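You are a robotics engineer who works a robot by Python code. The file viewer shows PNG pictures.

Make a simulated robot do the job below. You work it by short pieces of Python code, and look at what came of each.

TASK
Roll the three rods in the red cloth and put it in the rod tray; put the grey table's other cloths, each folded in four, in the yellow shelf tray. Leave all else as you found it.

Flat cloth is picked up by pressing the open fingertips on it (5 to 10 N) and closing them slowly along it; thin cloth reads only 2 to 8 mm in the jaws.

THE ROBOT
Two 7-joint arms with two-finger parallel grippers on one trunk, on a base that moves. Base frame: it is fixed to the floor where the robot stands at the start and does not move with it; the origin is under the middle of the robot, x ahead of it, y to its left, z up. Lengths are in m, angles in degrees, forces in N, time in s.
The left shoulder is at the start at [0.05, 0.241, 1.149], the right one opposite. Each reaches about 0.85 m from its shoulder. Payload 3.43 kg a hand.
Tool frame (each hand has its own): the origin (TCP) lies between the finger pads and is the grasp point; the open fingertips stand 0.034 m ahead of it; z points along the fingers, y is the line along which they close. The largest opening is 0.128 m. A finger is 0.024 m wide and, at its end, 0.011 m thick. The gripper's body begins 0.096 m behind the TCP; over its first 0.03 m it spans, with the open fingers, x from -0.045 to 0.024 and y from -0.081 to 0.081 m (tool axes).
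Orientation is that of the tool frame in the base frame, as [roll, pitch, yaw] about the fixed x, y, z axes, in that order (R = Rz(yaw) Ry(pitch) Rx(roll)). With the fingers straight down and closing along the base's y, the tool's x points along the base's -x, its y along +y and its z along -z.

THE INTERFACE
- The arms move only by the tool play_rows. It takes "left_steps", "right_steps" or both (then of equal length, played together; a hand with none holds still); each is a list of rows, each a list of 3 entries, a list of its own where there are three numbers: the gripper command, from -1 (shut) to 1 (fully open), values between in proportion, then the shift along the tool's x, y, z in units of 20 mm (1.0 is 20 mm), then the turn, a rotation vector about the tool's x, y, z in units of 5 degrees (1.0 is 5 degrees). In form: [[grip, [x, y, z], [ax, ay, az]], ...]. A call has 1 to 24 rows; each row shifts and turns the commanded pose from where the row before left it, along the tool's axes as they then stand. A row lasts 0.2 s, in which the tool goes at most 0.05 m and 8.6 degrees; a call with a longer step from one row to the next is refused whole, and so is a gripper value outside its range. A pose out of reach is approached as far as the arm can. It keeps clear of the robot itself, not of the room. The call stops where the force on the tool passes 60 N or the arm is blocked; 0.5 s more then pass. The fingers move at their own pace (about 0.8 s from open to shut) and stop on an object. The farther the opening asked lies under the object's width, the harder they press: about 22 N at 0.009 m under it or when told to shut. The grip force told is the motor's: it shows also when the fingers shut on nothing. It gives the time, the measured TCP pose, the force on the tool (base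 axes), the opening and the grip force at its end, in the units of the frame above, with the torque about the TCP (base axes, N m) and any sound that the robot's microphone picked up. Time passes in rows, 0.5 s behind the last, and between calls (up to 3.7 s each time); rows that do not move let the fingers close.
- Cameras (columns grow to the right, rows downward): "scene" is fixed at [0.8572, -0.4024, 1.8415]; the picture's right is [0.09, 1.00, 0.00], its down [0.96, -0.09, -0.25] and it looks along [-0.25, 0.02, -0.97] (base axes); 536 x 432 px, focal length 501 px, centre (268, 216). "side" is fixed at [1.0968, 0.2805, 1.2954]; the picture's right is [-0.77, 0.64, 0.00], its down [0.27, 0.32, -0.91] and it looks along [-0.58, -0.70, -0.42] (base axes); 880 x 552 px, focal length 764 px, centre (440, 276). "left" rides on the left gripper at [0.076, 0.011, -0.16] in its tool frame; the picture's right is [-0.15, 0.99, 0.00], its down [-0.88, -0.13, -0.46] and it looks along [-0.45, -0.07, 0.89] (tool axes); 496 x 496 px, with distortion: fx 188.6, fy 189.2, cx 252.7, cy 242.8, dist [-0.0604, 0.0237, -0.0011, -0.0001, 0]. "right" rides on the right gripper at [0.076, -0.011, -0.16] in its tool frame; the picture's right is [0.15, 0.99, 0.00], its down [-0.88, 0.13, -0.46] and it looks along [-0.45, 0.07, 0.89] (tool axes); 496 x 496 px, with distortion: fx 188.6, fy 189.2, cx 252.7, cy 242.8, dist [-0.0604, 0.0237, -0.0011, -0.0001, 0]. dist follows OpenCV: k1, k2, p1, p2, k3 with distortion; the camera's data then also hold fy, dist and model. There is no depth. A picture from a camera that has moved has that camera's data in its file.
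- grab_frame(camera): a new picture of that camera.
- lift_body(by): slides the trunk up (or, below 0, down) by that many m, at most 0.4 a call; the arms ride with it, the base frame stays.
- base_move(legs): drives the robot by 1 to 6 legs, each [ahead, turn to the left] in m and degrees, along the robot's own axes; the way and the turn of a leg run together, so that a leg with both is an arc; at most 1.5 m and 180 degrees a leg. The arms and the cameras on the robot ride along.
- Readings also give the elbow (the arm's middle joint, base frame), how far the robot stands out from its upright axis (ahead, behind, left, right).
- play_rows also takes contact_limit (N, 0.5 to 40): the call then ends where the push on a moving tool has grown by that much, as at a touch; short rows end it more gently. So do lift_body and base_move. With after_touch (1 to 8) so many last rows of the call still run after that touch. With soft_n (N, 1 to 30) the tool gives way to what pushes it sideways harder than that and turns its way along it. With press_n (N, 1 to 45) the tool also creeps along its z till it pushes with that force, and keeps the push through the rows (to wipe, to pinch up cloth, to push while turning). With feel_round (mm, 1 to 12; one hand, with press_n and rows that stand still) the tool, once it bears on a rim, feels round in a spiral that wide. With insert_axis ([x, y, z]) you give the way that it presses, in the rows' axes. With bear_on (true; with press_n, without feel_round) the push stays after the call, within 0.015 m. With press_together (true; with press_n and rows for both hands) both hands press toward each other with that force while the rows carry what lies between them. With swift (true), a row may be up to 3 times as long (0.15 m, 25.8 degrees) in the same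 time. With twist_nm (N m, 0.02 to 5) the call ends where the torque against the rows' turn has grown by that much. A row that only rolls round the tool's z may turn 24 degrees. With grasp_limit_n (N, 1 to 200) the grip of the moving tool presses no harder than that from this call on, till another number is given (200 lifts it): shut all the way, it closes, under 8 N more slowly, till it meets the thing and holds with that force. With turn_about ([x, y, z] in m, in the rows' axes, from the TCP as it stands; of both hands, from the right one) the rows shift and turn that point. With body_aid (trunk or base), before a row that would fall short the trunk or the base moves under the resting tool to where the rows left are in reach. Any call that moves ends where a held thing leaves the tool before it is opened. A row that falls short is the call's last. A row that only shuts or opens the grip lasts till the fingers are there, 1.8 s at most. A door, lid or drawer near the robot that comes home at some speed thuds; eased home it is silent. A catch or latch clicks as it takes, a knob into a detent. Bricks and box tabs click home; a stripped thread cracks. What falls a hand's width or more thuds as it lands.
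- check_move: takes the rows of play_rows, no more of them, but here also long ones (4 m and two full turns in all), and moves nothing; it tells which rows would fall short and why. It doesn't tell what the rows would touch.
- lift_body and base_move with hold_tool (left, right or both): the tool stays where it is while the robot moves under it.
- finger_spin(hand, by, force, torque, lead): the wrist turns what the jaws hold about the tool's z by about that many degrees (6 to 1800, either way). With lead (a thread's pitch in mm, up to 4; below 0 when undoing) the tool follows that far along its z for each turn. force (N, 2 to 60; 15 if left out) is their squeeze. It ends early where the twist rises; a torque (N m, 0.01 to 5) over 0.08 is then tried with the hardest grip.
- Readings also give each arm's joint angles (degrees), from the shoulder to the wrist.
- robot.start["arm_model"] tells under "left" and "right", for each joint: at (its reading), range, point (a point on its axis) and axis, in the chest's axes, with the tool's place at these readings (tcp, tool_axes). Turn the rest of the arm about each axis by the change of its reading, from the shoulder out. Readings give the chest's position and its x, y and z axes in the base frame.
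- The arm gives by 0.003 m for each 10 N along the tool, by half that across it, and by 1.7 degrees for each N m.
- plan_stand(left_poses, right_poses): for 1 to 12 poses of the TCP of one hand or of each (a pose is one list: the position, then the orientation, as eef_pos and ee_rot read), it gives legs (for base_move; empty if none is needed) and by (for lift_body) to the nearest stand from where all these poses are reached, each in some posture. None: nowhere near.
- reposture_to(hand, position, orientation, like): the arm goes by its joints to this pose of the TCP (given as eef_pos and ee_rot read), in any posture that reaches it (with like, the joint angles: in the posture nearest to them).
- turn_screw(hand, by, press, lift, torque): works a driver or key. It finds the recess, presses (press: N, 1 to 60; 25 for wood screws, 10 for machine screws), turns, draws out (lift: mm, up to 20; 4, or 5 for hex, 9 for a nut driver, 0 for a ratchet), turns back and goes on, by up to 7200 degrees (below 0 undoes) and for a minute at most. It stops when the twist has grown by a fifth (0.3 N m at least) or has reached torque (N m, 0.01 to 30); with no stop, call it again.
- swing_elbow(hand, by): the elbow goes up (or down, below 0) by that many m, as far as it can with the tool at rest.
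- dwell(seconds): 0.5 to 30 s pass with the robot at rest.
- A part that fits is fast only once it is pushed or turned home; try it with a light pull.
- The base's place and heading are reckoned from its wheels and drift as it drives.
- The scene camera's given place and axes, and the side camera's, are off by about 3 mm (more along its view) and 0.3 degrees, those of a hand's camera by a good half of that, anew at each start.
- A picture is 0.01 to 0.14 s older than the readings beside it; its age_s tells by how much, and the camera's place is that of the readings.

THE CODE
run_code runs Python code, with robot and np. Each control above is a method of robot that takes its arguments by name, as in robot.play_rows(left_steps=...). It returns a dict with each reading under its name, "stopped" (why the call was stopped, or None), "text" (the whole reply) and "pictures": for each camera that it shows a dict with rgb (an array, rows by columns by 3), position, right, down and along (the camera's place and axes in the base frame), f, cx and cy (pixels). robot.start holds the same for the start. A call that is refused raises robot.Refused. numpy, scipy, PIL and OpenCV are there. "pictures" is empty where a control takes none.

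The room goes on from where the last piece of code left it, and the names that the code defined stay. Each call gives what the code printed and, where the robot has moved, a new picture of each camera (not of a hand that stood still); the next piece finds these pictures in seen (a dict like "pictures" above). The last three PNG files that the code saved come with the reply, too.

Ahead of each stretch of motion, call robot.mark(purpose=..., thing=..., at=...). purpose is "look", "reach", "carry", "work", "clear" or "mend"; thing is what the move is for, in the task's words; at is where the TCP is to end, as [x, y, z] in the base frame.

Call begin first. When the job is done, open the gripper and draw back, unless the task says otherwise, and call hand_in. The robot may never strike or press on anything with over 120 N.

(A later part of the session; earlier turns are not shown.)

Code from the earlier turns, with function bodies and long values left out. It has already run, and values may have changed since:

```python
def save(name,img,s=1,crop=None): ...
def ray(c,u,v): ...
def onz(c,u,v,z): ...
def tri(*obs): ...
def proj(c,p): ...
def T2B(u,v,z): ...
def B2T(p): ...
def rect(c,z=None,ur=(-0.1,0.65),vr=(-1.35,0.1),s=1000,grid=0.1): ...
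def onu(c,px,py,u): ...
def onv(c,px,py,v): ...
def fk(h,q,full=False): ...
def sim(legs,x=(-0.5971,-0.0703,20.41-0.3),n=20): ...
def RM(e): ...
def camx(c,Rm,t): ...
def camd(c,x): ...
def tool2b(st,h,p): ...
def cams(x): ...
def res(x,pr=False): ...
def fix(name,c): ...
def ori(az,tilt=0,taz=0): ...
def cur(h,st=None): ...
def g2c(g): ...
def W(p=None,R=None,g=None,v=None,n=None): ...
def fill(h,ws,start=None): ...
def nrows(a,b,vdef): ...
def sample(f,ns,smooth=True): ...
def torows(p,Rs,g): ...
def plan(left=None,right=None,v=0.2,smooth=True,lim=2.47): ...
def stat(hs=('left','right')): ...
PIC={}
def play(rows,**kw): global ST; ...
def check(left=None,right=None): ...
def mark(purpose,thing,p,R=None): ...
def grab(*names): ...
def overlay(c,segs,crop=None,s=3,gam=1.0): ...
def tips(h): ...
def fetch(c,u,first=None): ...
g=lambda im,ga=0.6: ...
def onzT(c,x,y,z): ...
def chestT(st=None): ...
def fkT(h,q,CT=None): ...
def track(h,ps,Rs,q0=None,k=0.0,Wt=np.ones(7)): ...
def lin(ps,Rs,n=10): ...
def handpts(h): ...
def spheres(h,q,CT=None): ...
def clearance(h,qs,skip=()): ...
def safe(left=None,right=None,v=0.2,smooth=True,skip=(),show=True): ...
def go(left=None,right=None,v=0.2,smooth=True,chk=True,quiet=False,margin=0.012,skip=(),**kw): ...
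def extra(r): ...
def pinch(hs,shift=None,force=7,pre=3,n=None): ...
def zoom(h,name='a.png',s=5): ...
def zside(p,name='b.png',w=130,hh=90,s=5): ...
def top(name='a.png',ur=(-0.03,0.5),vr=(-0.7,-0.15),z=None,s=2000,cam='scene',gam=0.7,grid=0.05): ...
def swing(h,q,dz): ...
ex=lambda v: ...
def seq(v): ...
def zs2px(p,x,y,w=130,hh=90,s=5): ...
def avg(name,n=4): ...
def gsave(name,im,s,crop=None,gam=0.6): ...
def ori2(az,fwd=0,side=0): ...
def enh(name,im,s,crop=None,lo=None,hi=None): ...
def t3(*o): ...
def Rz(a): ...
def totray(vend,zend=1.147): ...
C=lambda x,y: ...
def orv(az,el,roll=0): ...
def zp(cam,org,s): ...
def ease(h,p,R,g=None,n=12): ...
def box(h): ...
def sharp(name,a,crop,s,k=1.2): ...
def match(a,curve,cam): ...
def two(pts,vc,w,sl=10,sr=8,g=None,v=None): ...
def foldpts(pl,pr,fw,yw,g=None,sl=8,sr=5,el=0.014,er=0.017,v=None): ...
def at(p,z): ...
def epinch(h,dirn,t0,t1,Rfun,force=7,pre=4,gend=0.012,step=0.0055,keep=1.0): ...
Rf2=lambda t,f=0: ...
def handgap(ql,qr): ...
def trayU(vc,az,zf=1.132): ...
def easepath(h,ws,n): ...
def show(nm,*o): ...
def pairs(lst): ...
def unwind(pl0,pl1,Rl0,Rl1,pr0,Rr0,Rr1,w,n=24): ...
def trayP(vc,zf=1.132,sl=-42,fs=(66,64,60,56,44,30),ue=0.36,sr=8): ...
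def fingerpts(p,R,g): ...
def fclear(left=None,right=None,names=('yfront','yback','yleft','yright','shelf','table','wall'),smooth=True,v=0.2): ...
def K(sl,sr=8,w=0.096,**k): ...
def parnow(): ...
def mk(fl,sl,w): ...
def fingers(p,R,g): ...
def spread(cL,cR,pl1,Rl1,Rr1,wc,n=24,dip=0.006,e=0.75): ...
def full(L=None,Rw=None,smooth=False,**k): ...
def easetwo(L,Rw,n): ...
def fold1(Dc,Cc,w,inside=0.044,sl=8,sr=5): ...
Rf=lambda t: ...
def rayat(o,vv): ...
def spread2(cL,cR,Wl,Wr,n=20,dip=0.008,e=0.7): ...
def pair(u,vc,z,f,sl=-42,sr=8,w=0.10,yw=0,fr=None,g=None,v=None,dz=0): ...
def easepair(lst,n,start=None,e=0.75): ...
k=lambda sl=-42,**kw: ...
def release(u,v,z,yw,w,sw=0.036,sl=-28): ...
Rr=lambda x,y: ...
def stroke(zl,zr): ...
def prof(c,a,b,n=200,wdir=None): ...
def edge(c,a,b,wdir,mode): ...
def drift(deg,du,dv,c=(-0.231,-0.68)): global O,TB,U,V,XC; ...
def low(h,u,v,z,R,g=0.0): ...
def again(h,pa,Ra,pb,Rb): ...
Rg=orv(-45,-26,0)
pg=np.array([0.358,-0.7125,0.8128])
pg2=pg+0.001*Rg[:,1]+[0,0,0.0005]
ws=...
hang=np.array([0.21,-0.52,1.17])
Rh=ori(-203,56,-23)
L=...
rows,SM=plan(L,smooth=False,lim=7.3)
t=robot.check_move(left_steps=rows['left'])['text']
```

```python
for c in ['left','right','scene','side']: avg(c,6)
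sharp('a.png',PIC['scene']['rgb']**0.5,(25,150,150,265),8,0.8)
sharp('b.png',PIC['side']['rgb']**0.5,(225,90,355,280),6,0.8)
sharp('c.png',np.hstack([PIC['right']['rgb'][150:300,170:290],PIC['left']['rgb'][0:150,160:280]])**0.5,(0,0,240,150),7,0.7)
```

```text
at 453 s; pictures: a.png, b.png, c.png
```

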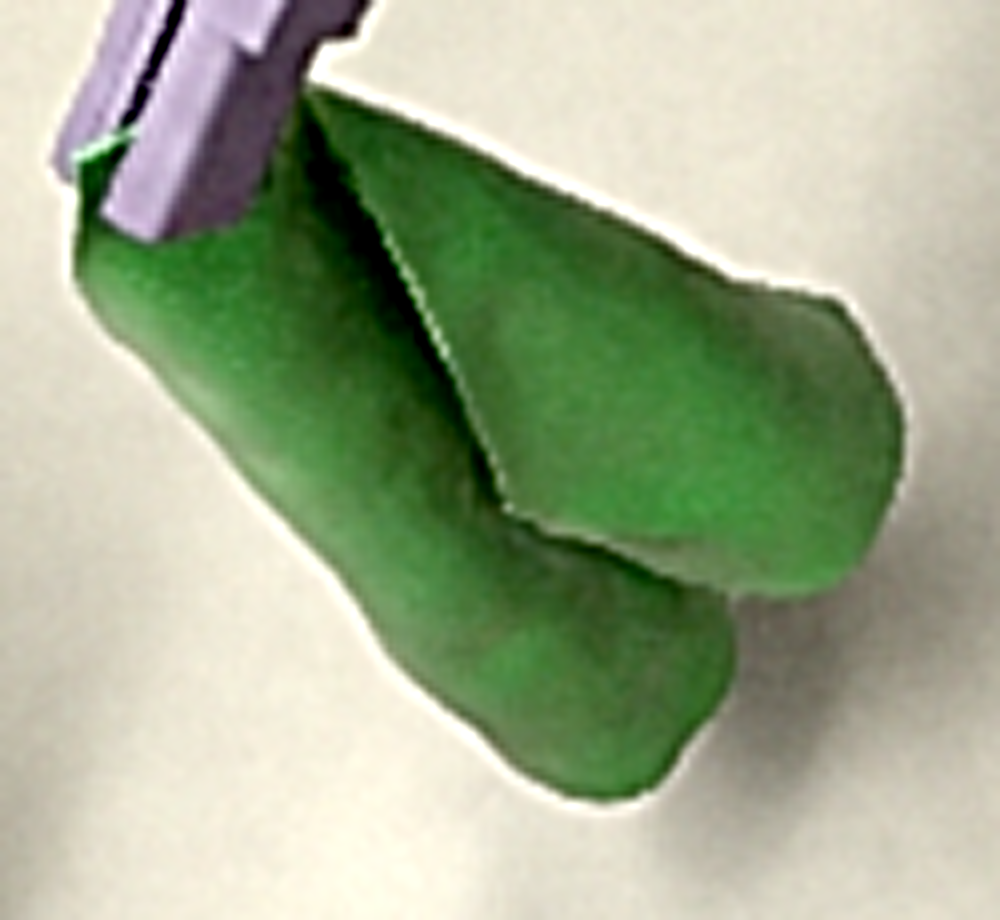

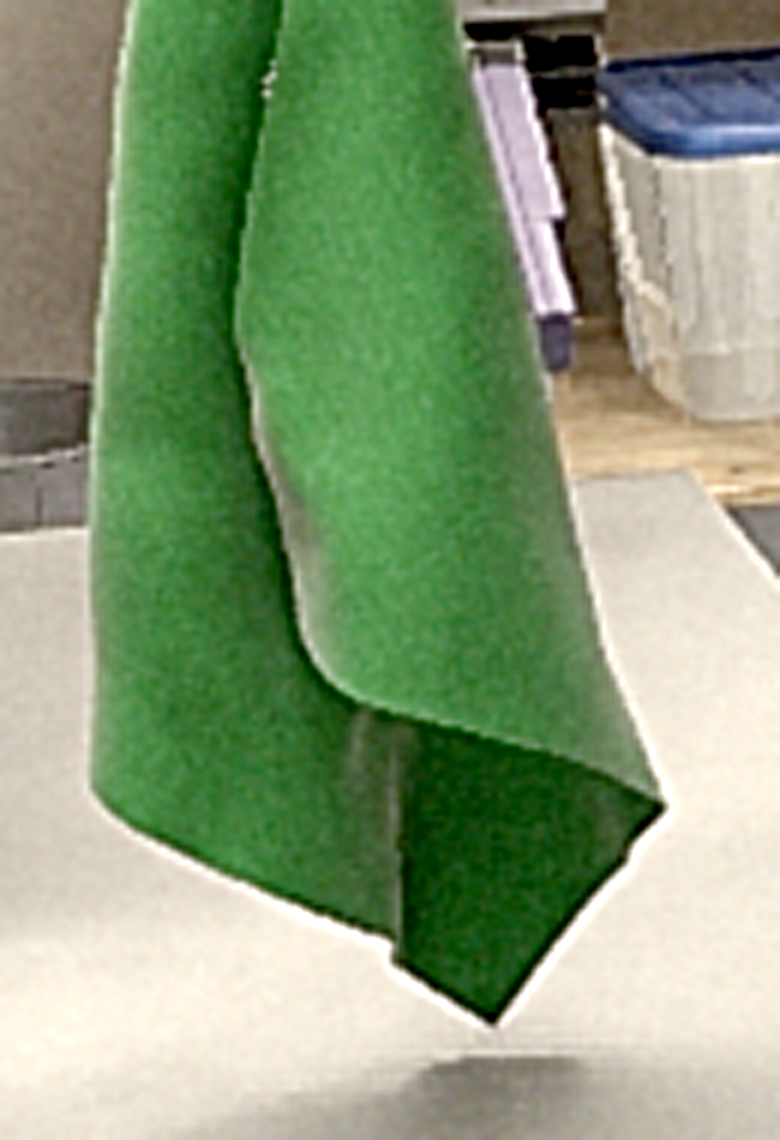

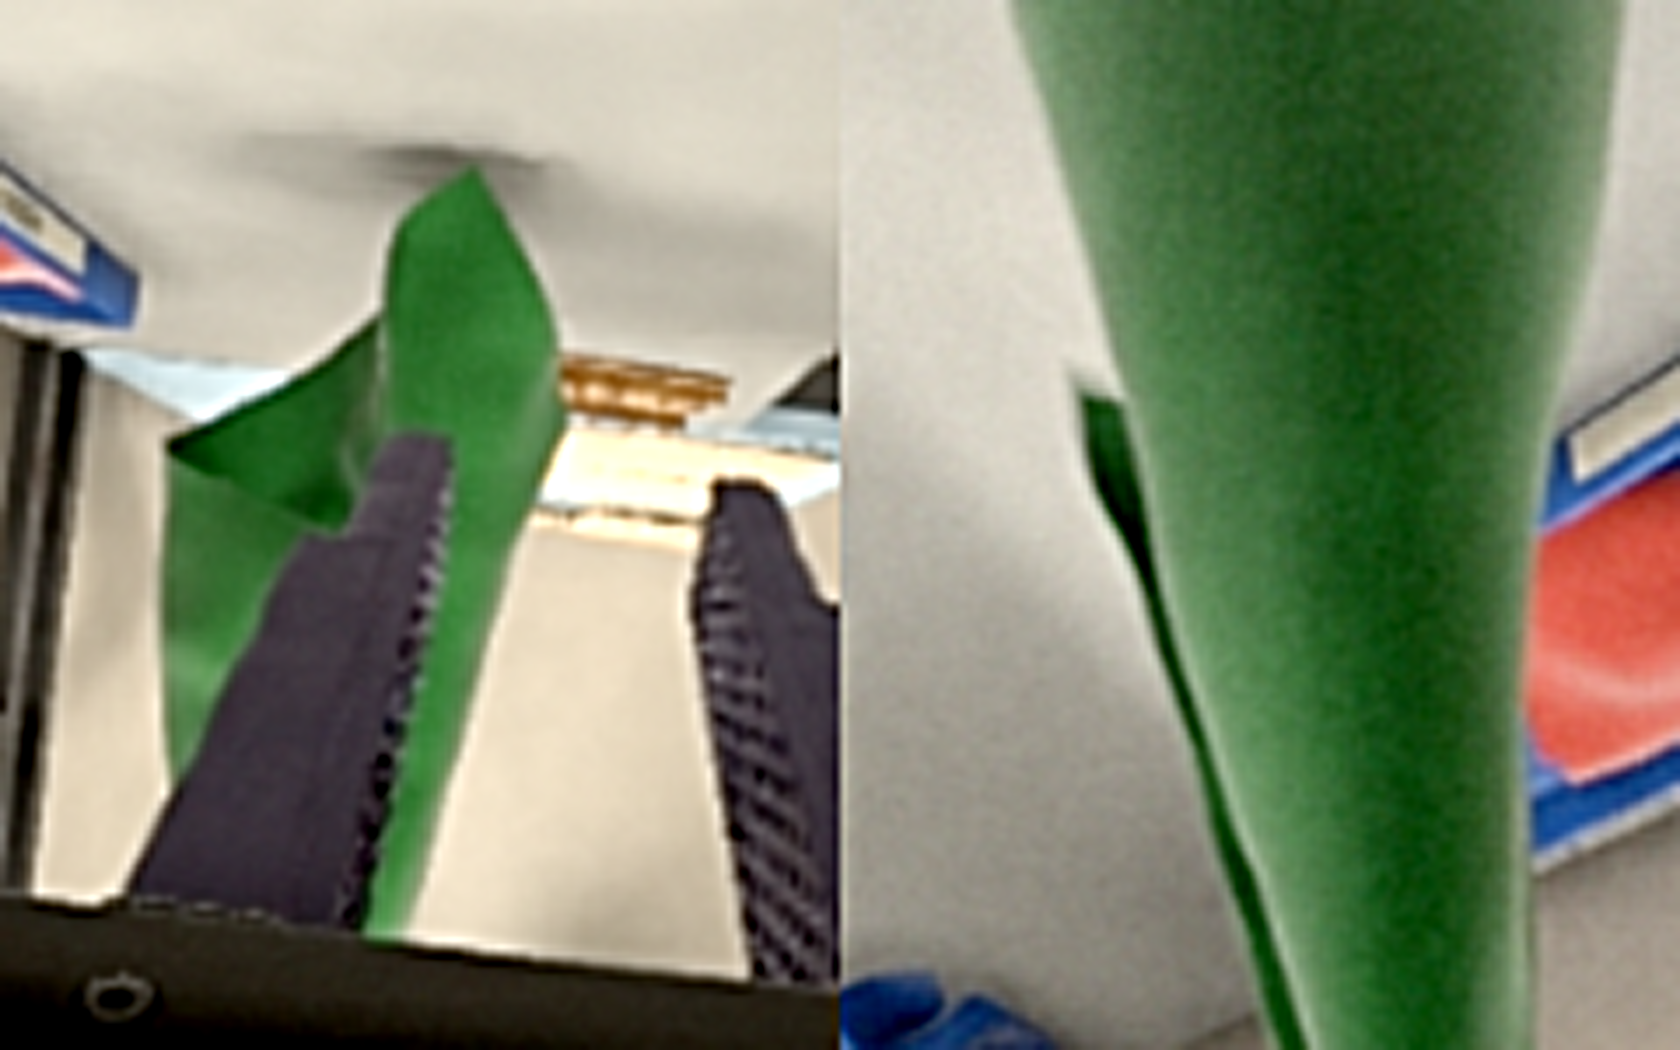

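```python
Rr=zp('right',(170,150),7);Lc=lambda x,y:('left',160+(x-840)/7,y/7);S=zp('scene',(25,150),8);D=zp('side',(225,90),6)
print('corner4',match(Lc(1075,385),[(170,445),(250,487),(330,525),(400,555),(470,585)],Rr))
for z in (0.91,0.93,0.95): print(z,B2T(onz(PIC['left'],*Lc(1075,385)[1:],z)),B2T(onz(PIC['left'],*Lc(1125,400)[1:],z-0.005)))
print('lobe4',t3(D(95,790),Rr(168,445)),'foot',t3(D(495,1022),Rr(475,168)),'corner2',t3(S(510,512),D(238,330)),t3(S(510,512),D(300,620)),'lobe2',t3(D(665,805),S(850,310)))
```

```text
corner4 (array([ 0.1998, -0.5747,  0.9244]), np.float64(0.0003), array([315., 518.]))
0.91 [ 0.208  -0.5816  0.91  ] [ 0.2185 -0.5774  0.905 ]
0.93 [ 0.1962 -0.5719  0.93  ] [ 0.2063 -0.5681  0.925 ]
0.95 [ 0.1845 -0.5622  0.95  ] [ 0.194  -0.5588  0.945 ]
lobe4 (array([ 0.2683, -0.4998,  0.9018]), np.float64(0.0011)) foot (array([ 0.1683, -0.5495,  0.8051]), np.float64(0.0001)) corner2 (array([ 0.2219, -0.5043,  1.0094]), np.float64(0.0004)) (array([ 0.2094, -0.54  ,  0.9252]), np.float64(0.0009)) lobe2 (array([ 0.1299, -0.4943,  0.8817]), np.float64(0.0001))
at 453 s; pictures: none, as the robot has not moved
```

```python
C4=np.array([0.1998,-0.5747,0.9244]);pl,Rl=cur('left')
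R1=Rz(30)@ori(-203,54,-23);tip=np.array((0.21,-0.47,1.152))
Cx=tip+Rz(30)@(C4-pl);print(Cx)
Rq=orv(74,-25,180);pre=Cx+[0,0,0.012]-0.055*Rq[:,2]
L=easepath('left',[W((0.21,-0.48,1.17),Rz(24)@ori(-203,54,-23)),W(tip,R1)],14);Rw=ease('right',pre,Rq,0.04,n=14)
full(L,Rw)
mark('reach','green cloth',pre,Rq)
go(L,Rw,smooth=False)
robot.dwell(seconds=1.0)
for c in ['left','right','scene','side']: avg(c,5)
sharp('a.png',PIC['right']['rgb']**0.5,(180,110,320,290),6,0.8)
sharp('b.png',PIC['left']['rgb']**0.5,(120,0,290,200),5,0.8)
sharp('c.png',PIC['scene']['rgb']**0.5,(45,160,180,285),7,0.8)
```

```text
[ 0.2289 -0.5208  0.9058]
left 14 rows; end q [ 121.   53.  -78.  141. -104.  102.  -91.] elbow [-0.01 -0.2   1.26] {}
right 14 rows; end q [ 108.   27. -130.  115.  129.   12.  -33.] elbow [ 0.09 -1.04  1.23] {}
14 rows: every row is in reach
handgap 0.202
left tip [ 0.2106 -0.4704  1.1514] z [ 0.8   0.1  -0.59] x [-0.59 -0.07 -0.81] gap 0.002 gf 22.2 F [-0.7 -0.6 -1.8] q [122.7, 53.0, -80.0, 140.4, -103.8, 100.8, -90.6] elb [-0.01 -0.2   1.26]
right tip [ 0.2149 -0.5687  0.9407] z [ 0.25  0.87 -0.42] x [-0.11 -0.41 -0.91] gap 0.0389 gf 0.1 F [-2.6  0.  -1.1] q [105.4, 28.7, -127.0, 115.2, 136.6, 10.0, -42.3] elb [ 0.09 -1.05  1.21]
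at 459 s; pictures: scene, right, left, side, a.png, b.png, c.png
```

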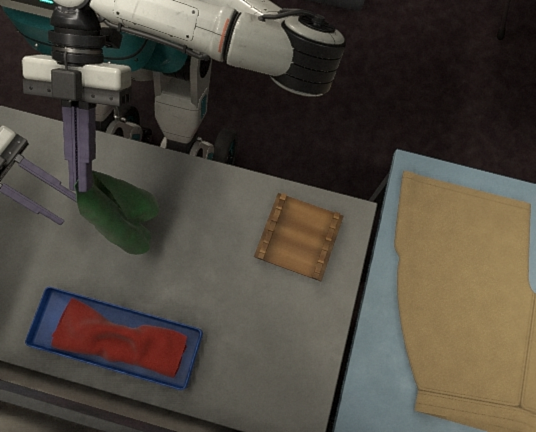

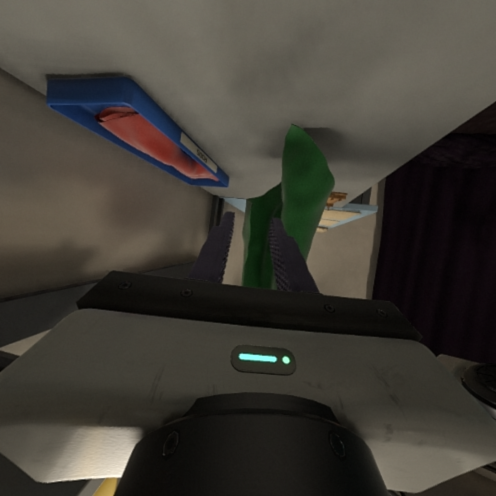

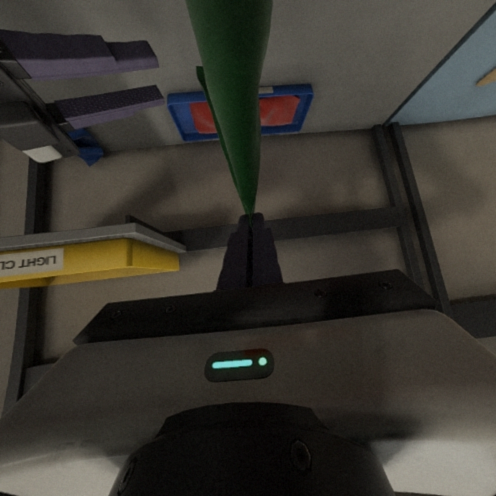

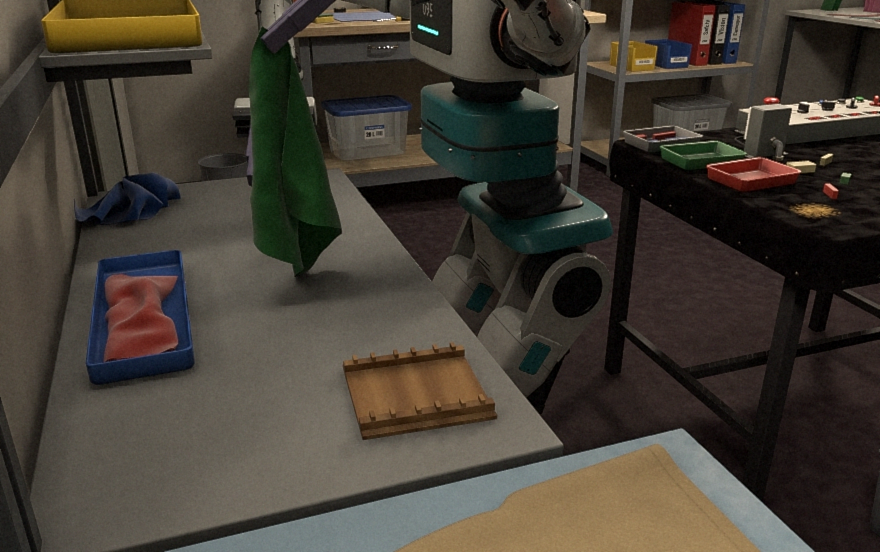

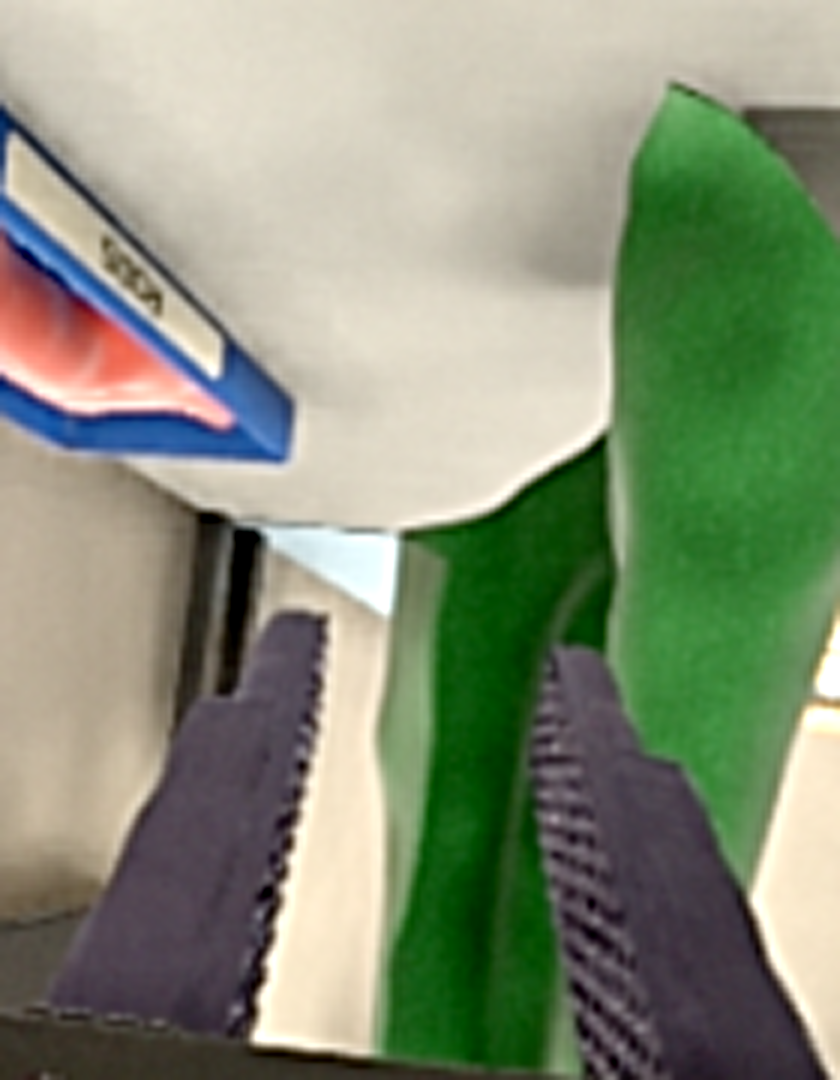

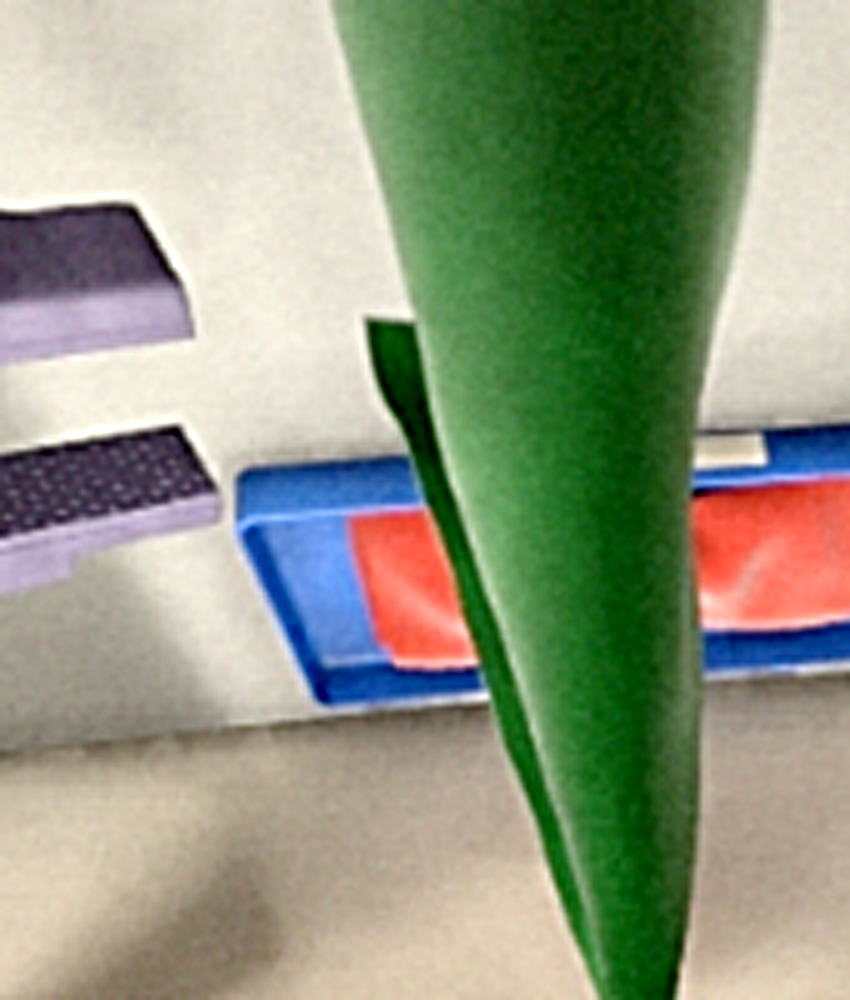

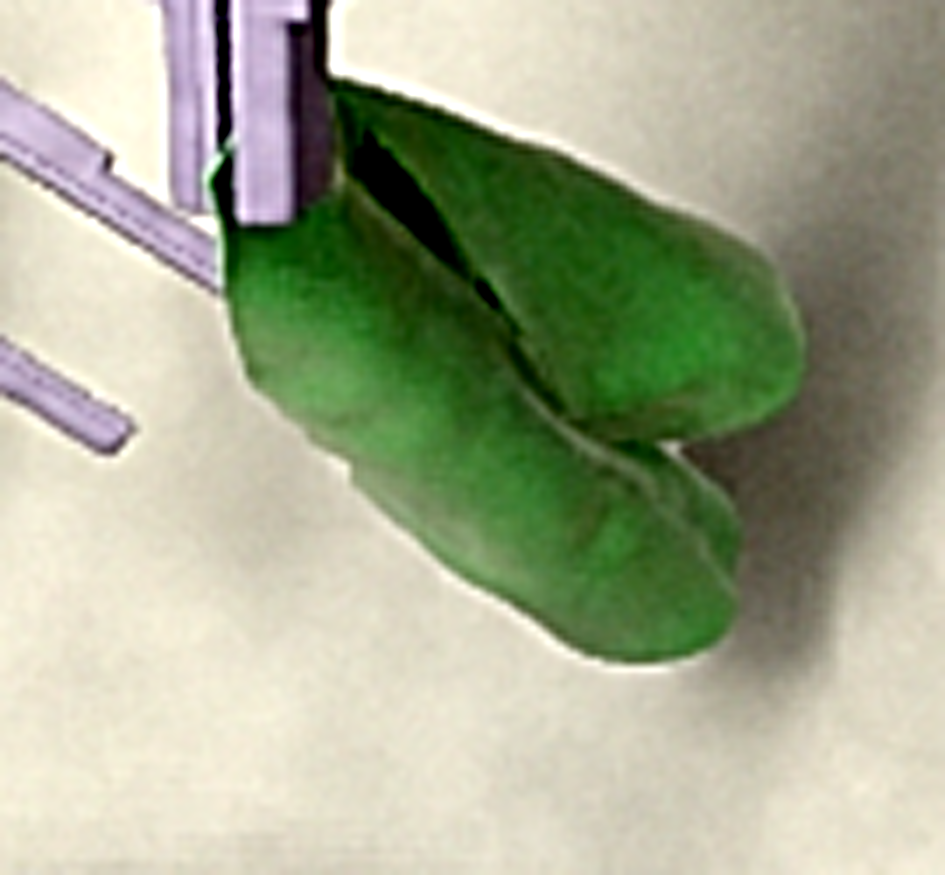

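```python
Rr=zp('right',(180,110),6);Lc=zp('left',(120,0),5);pr,RR=cur('right')
C4,e=t3(Lc(367,320),Rr(445,558));c=(C4-pr)@RR;print(C4,e,c.round(4))
for q in [(380,385),(410,450)]:
    T,e,qq=match(Lc(*q),[(445,558),(437,650),(430,760),(415,870),(395,950)],Rr);print(T,e,((T-pr)@RR).round(4))
T,e,qq=match(Lc(413,323),[(445,558),(420,543),(400,535)],Rr);print(T,e,((T-pr)@RR).round(4))
assert e<0.003 and 0.03<c[2]<0.09
t2=pr+RR@np.array([c[0]-0.008,c[1]-0.003,c[2]+0.022])
mark('reach','green cloth',t2,RR)
go(right=ease('right',t2,RR,0.034,n=7),smooth=False)
for c in ['left','right']: avg(c,5)
sharp('a.png',PIC['right']['rgb']**0.5,(180,110,320,290),6,0.8)
sharp('b.png',PIC['left']['rgb']**0.5,(120,0,290,150),6,0.8)
```

```text
[ 0.2267 -0.5234  0.9077] 0.0008 [0.0102 0.001  0.0564]
[ 0.2256 -0.521   0.9323] 0.0003 [-0.013   0.0027  0.0478]
[ 0.2255 -0.5143  0.9549] 0.0001 [-0.0361  0.0046  0.0441]
[ 0.2324 -0.5114  0.9035] 0.0 [ 0.0085 -0.0012  0.07  ]
right tip [ 0.2362 -0.5013  0.9052] z [ 0.25  0.87 -0.42] x [-0.12 -0.41 -0.91] gap 0.035 gf 0.1 F [-0.6  0.2 -1. ] q [98.2, 15.3, -124.7, 102.1, 140.7, 12.2, -44.1] elb [ 0.12 -0.98  1.18]
at 461 s; pictures: scene, right, side, a.png, b.png
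```

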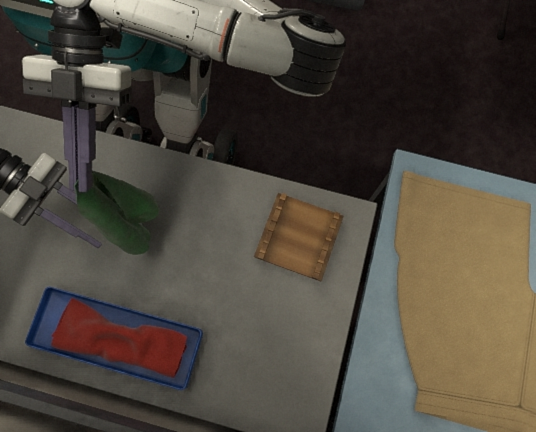

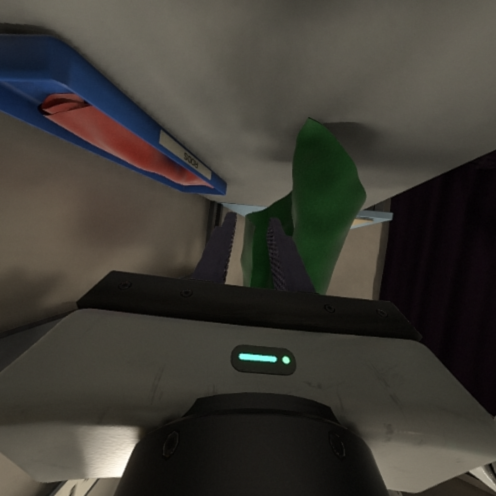

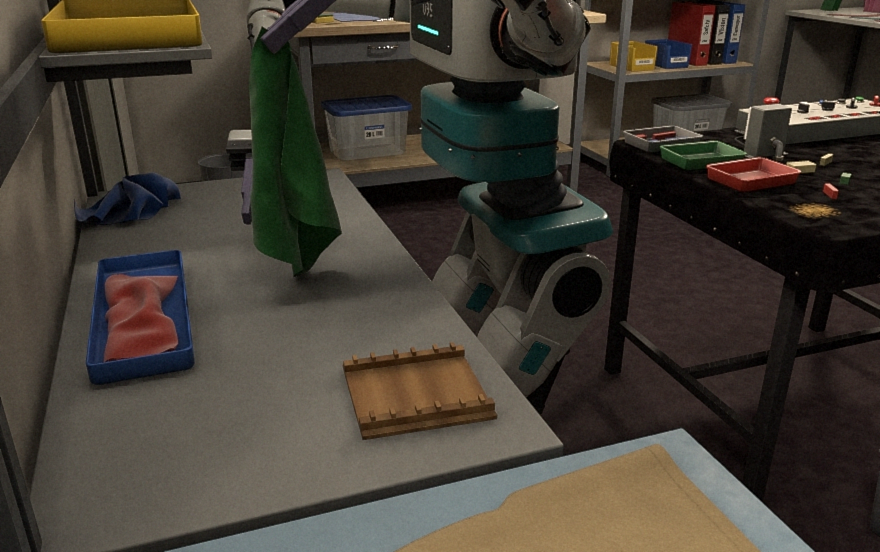

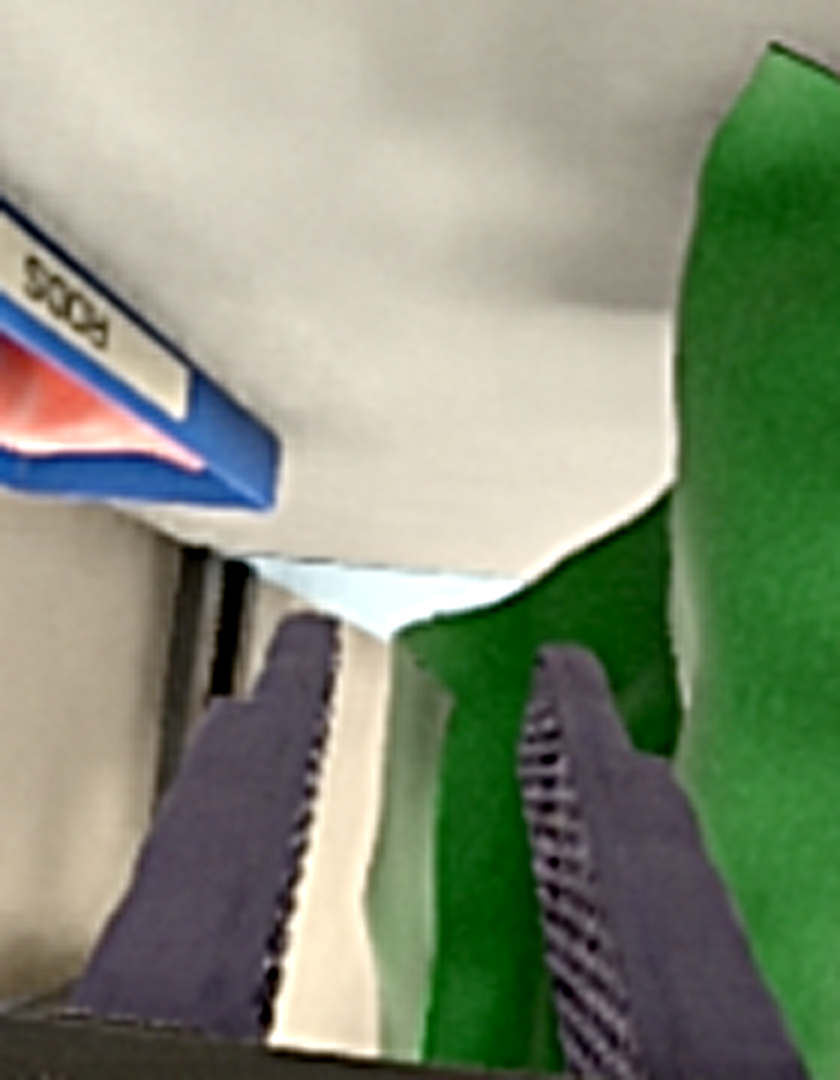

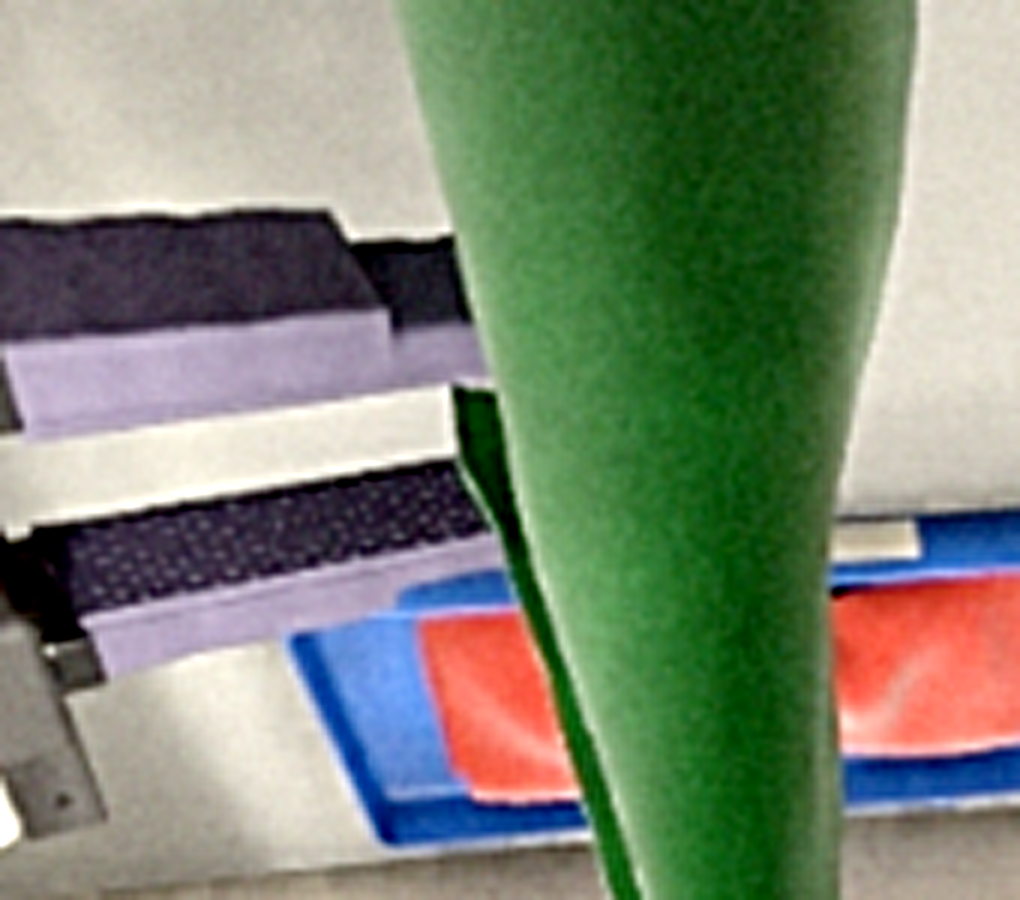

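```python
pr,RR=cur('right')
go(right=[W(pr+0.003*RR[:,2]+0.002*RR[:,1],g=0.014,n=2),W(g=0.0,n=1)],smooth=False)
cL=np.array([-0.012,0,0.0]);cR=np.array([0.008,0,-0.025])
for az,t in [(-195,45),(-210,45),(-222,45),(-235,45),(-222,30),(-235,30)]:
    Rl=ori(az,t,az+180)
    Wl,Wr=W((0.085,-0.335,1.073),Rl),W((0.085,-0.572,1.085),ori2(-90,0,7))
    L,Rw=spread2(cL,cR,Wl,Wr,20,dip=0.008,e=0.6)
    L+=[W((0.21,-0.335,0.92),Rl,n=1),W((0.125,-0.335,0.82),Rl,n=1),W((0.075,-0.335,0.815),Rl,n=1)]
    Rw+=[W((0.21,-0.572,0.928),ori2(-90,18,5),n=1),W((0.13,-0.572,0.818),ori2(-90,18,5),n=1),W((0.08,-0.572,0.815),ori2(-90,4,5),n=1)]
    q=track('left',[w['p'] for w in L],[w['R'] for w in L],k=0.006);print(az,t,q[19].round(),q[20].round(),q[22].round());check(L,Rw)
```

```text
right tip [ 0.2358 -0.4988  0.9037] z [ 0.25  0.87 -0.42] x [-0.12 -0.41 -0.91] gap 0.002 gf 21.8 F [-1.8  1.  -1. ] q [98.2, 14.6, -124.9, 101.8, 140.9, 12.6, -44.0] elb [ 0.12 -0.98  1.18]
corner distance 0.26 0.247
-195 45 [ 118.  121.  -72.  144.  -72.   80. -164.] [ 111.  104. -118.  137. -118.   47. -153.] [  92.  129. -135.  144. -144.   24. -159.]
left hand would fall short: row 5, 6, 7, 8, 9, 10, 11, 12, 13, 14, 15, 16, 17, 18, 19, 20, 21, 22, 23 (row 5: joint 4 at its end (1 is at the shoulder); short by 0.008 m and 1.0 degrees; the last pose is in reach with the trunk moved by 0.05 m; with body_aid the robot looks for a place from which the rows are in reach)
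corner distance 0.26 0.245
-210 45 [ 140.  120.  -91.  140.  -68.   90. -172.] [ 133.  109. -134.  128.  -95.   52. -172.] [  73.  120. -118.  137.  -94.   12. -172.]
left hand would fall short: row 5, 6, 7, 8, 9, 10, 11, 12, 13, 14, 15, 16, 17, 18, 19, 20, 21, 22, 23 (row 5: joint 4 at its end (1 is at the shoulder); short by 0.009 m and 2.0 degrees; another posture of the arm reaches the last pose; with body_aid the robot looks for a place from which the rows are in reach)
corner distance 0.26 0.244
-222 45 [ 170.  123. -116.  132.  -69.  108. -172.] [ 167.  126. -147.  119.  -92.   78. -172.] [ 126.  142. -135.  130.  -90.   62. -172.]
left hand would fall short: row 5, 6, 7, 8, 9, 10, 11, 12, 13, 14, 15, 16, 17, 18, 19, 20, 21, 22, 23 (row 5: joint 4 at its end (1 is at the shoulder); short by 0.011 m and 2.0 degrees; another posture of the arm reaches the last pose; with body_aid the robot looks for a place from which the rows are in reach)
corner distance 0.26 0.243
-235 45 [ 170.  121. -122.  125.  -65.  111. -172.] [ 170.  125. -147.  109.  -84.   85. -172.] [ 143.  146. -136.  122.  -90.   85. -172.]
left hand would fall short: row 5, 6, 7, 8, 9, 10, 11, 12, 13, 14, 15, 16, 17, 18, 19, 20, 21, 22, 23 (row 5: joint 4 at its end (1 is at the shoulder); short by 0.011 m and 3.0 degrees; another posture of the arm reaches the last pose; with body_aid the robot looks for a place from which the rows are in reach)
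corner distance 0.26 0.243
-222 30 [ 132.  103.  -89.  129.  -63.   98. -172.] [ 118.   91. -117.  118.  -82.   62. -172.] [  94.  115. -118.  136.  -96.   47. -172.]
left hand would fall short: row 15, 16, 17, 18, 19, 20, 21, 22, 23 (row 15: joint 7 at its end (1 is at the shoulder); short by 0.005 m and 1.0 degrees; another posture of the arm reaches the last pose; with body_aid the robot looks for a place from which the rows are in reach)
corner distance 0.26 0.241
-235 30 [ 159.  103. -116.  124.  -62.  104. -172.] [ 144.   86. -146.  111.  -70.   63. -172.] [ 124.  121. -135.  130.  -92.   68. -172.]
left hand would fall short: row 13, 14, 15, 16, 17, 18, 19, 20, 21, 22, 23 (row 13: joint 7 at its end (1 is at the shoulder); short by 0.009 m and 3.0 degrees; another posture of the arm reaches the last pose; with body_aid the robot looks for a place from which the rows are in reach)
at 462 s; pictures: scene, right, side
```

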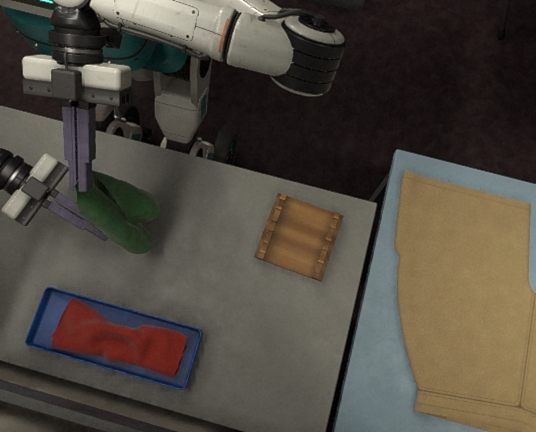

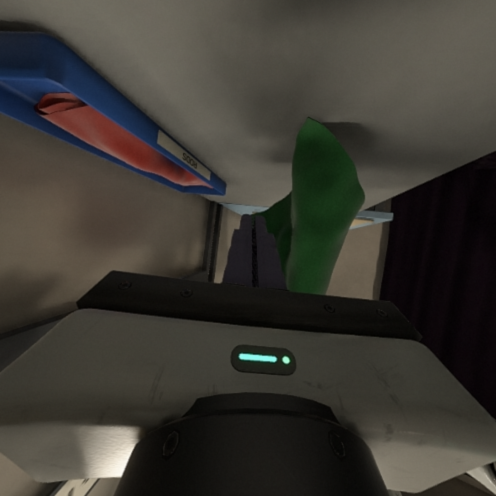

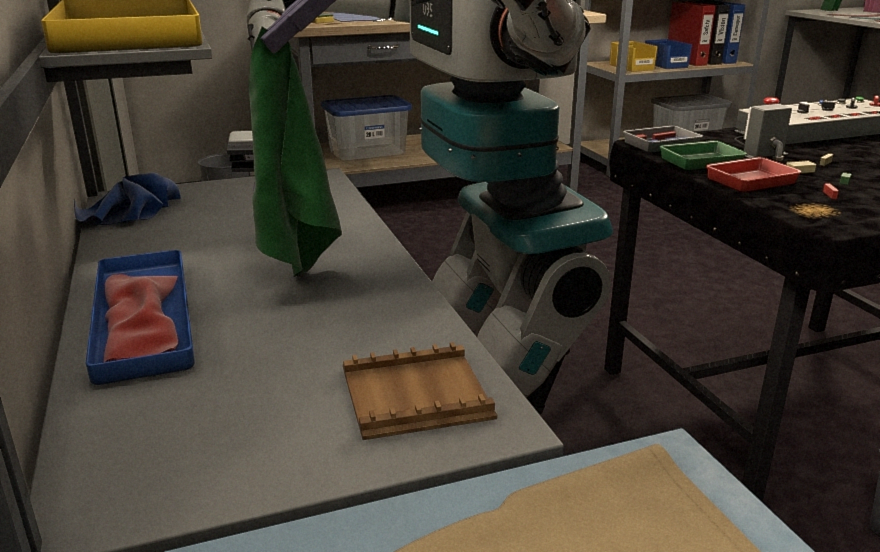

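```python
vl,vr=-0.31,-0.553
for yw,sd in [(30,-50),(30,-58),(20,-55)]:
    Rl=Rz(yw)@ori2(-180,0,sd)
    Wl,Wr=W((0.215,vl,1.078),Rl),W((0.205,vr,1.085),ori2(-90,4,7))
    L,Rw=spread2(cL,cR,Wl,Wr,18,dip=0.008,e=0.6)
    L+=[W((0.165,vl,1.02),Rl,n=1),W((0.085,vl,0.92),Rl,n=1),W((0.14,vl,0.88),Rl,n=1),W((0.19,vl,0.825),Rl,n=1),W((0.215,vl+0.02,0.84),Rl,n=1)]
    Rw+=[W((0.15,vr,1.03),ori2(-90,0,6),n=1),W((0.072,vr,0.928),ori2(-90,-4,5),n=1),W((0.125,vr,0.885),ori2(-90,-8,5),n=1),W((0.165,vr,0.818),ori2(-90,-8,5),n=1),W((0.215,vr,0.815),ori2(-90,0,5),n=1)]
    q=track('left',[w['p'] for w in L],[w['R'] for w in L],k=0.006);print(yw,sd,q[17].round(),q[19].round(),q[21].round());check(L,Rw);safe(L,Rw,smooth=False)
```

```text
corner distance 0.26 0.263
30 -50 [  98.   92.  -80.   97.  -48.   78. -143.] [  87.  118. -100.  117.  -44.   61. -170.] [  90.   92. -119.   97.  -33.   46. -172.]
left hand would fall short: row 22, 23 (row 22: joint 3, 7 at its end (1 is at the shoulder); short by 0.018 m and 0.0 degrees; another posture of the arm reaches the last pose; with body_aid the robot looks for a place from which the rows are in reach)
left 28 rows; end q [  93.   89. -119.   90.  -32.   51. -172.] elbow [-0.16 -0.13  1.14] {'table': (0.045, 26, 'hand'), 'rack': (0.017, 26, 'hand')}
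right 28 rows; end q [ 110.  -18. -132.   68.  134.  -53.  -25.] elbow [ 0.1  -0.81  1.24] {'shelf': (-0.002, 8, 'hand'), 'bracket': (0.019, 8, 'hand'), 'yfront': (0.003, 11, 'hand'), 'yleft': (0.003, 11, 'hand')}
corner distance 0.26 0.263
30 -58 [  97.   95.  -84.   97.  -39.   72. -151.] [  97.  120. -111.  113.  -39.   63. -172.] [ 115.   91. -147.   91.  -16.   50. -172.]
left hand would fall short: row 22, 23 (row 22: joint 1, 3 at its end (1 is at the shoulder); short by 0.023 m and 0.0 degrees; another posture of the arm reaches the last pose; with body_aid the robot looks for a place from which the rows are in reach)
left 28 rows; end q [ 112.   86. -146.   85.  -12.   54. -172.] elbow [-0.15 -0.13  1.15] {'table': (0.04, 27, 'hand'), 'rack': (0.012, 27, 'hand')}
right 28 rows; end q [ 110.  -18. -132.   68.  134.  -53.  -25.] elbow [ 0.1  -0.81  1.24] {'shelf': (-0.002, 8, 'hand'), 'bracket': (0.019, 8, 'hand'), 'yfront': (0.003, 11, 'hand'), 'yleft': (0.003, 11, 'hand')}
corner distance 0.26 0.261
20 -55 [  95.   88.  -80.   87.  -39.   84. -157.] [  93.  112. -106.  108.  -38.   70. -172.] [  93.   85. -126.   84.  -20.   58. -172.]
left hand would fall short: row 22, 23 (row 22: joint 3, 7 at its end (1 is at the shoulder); short by 0.076 m and 0.0 degrees; another posture of the arm reaches the last pose; with body_aid the robot looks for a place from which the rows are in reach)
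left 28 rows; end q [  88.   82. -118.   77.  -20.   64. -172.] elbow [-0.12 -0.13  1.14] {'table': (0.033, 26, 'hand'), 'rack': (0.005, 26, 'hand')}
right 28 rows; end q [ 110.  -18. -132.   68.  134.  -53.  -25.] elbow [ 0.1  -0.81  1.24] {'shelf': (-0.002, 8, 'hand'), 'bracket': (0.019, 8, 'hand'), 'yfront': (0.003, 11, 'hand'), 'yleft': (0.003, 9, 'hand')}
at 462 s; pictures: scene, side
```

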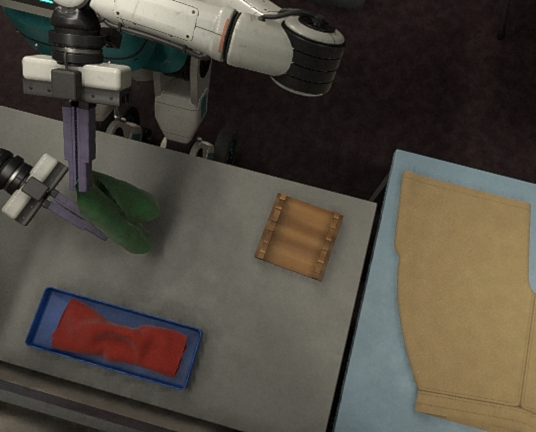

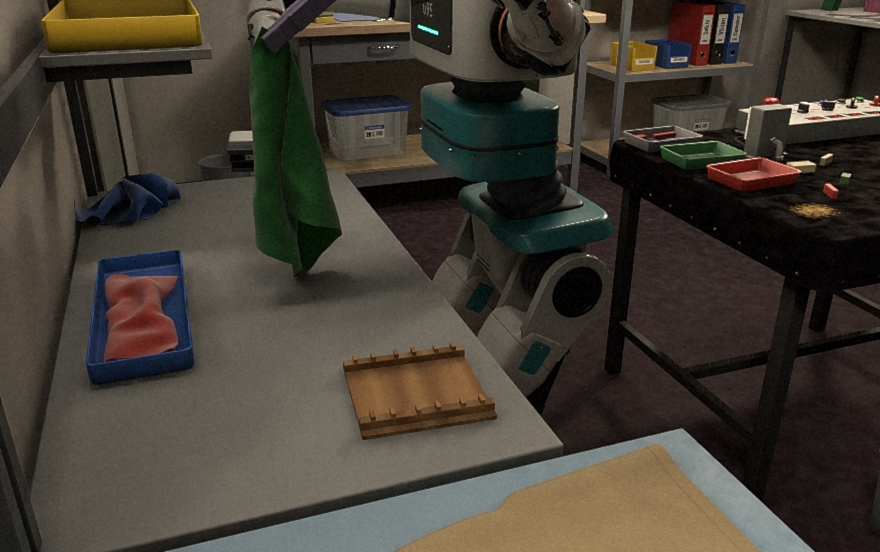

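```python
print(stat())
```

```text
left tip [ 0.2106 -0.4704  1.1514] z [ 0.8   0.1  -0.59] x [-0.59 -0.07 -0.81] gap 0.002 gf 22.1 F [-0.4 -0.5 -1.8] q [122.7, 53.0, -80.0, 140.5, -103.8, 100.8, -90.5] elb [-0.01 -0.2   1.26]
right tip [ 0.2358 -0.4988  0.9037] z [ 0.25  0.87 -0.42] x [-0.12 -0.41 -0.91] gap 0.002 gf 21.8 F [-1.8  1.  -1. ] q [98.2, 14.6, -124.9, 101.8, 140.9, 12.6, -44.0] elb [ 0.12 -0.98  1.18]
None
at 462 s; pictures: none, as the robot has not moved
```

```python
from PIL import Image
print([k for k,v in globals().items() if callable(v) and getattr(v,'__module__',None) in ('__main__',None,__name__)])
a=avg('side');b=avg('scene');l=avg('left');r=avg('right')
Image.fromarray(np.clip(a,0,255).astype(np.uint8)).resize((1320,828),Image.LANCZOS).save('side.png')
Image.fromarray(np.clip(b,0,255).astype(np.uint8)).resize((1072,864),Image.LANCZOS).save('scene.png')
Image.fromarray(np.clip(np.hstack([l,r]),0,255).astype(np.uint8)).resize((1488,744),Image.LANCZOS).save('hands.png')
```

```text
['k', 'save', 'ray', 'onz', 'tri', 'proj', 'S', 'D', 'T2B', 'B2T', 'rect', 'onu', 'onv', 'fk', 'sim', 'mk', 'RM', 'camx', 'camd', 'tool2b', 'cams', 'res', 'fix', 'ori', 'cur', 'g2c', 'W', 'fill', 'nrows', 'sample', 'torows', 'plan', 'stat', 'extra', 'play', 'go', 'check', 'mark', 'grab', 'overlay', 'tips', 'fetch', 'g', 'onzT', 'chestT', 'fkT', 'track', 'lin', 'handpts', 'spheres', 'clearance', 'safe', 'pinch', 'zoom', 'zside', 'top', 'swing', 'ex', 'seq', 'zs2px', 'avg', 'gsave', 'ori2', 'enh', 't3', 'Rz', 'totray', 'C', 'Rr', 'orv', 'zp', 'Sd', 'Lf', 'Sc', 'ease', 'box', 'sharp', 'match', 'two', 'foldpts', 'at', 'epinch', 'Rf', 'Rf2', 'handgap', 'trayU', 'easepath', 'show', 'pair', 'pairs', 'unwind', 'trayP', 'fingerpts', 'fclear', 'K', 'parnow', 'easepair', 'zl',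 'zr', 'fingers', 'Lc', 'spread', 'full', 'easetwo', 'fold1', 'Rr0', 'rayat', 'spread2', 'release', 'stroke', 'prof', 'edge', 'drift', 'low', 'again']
at 462 s; pictures: side.png, scene.png, hands.png
```

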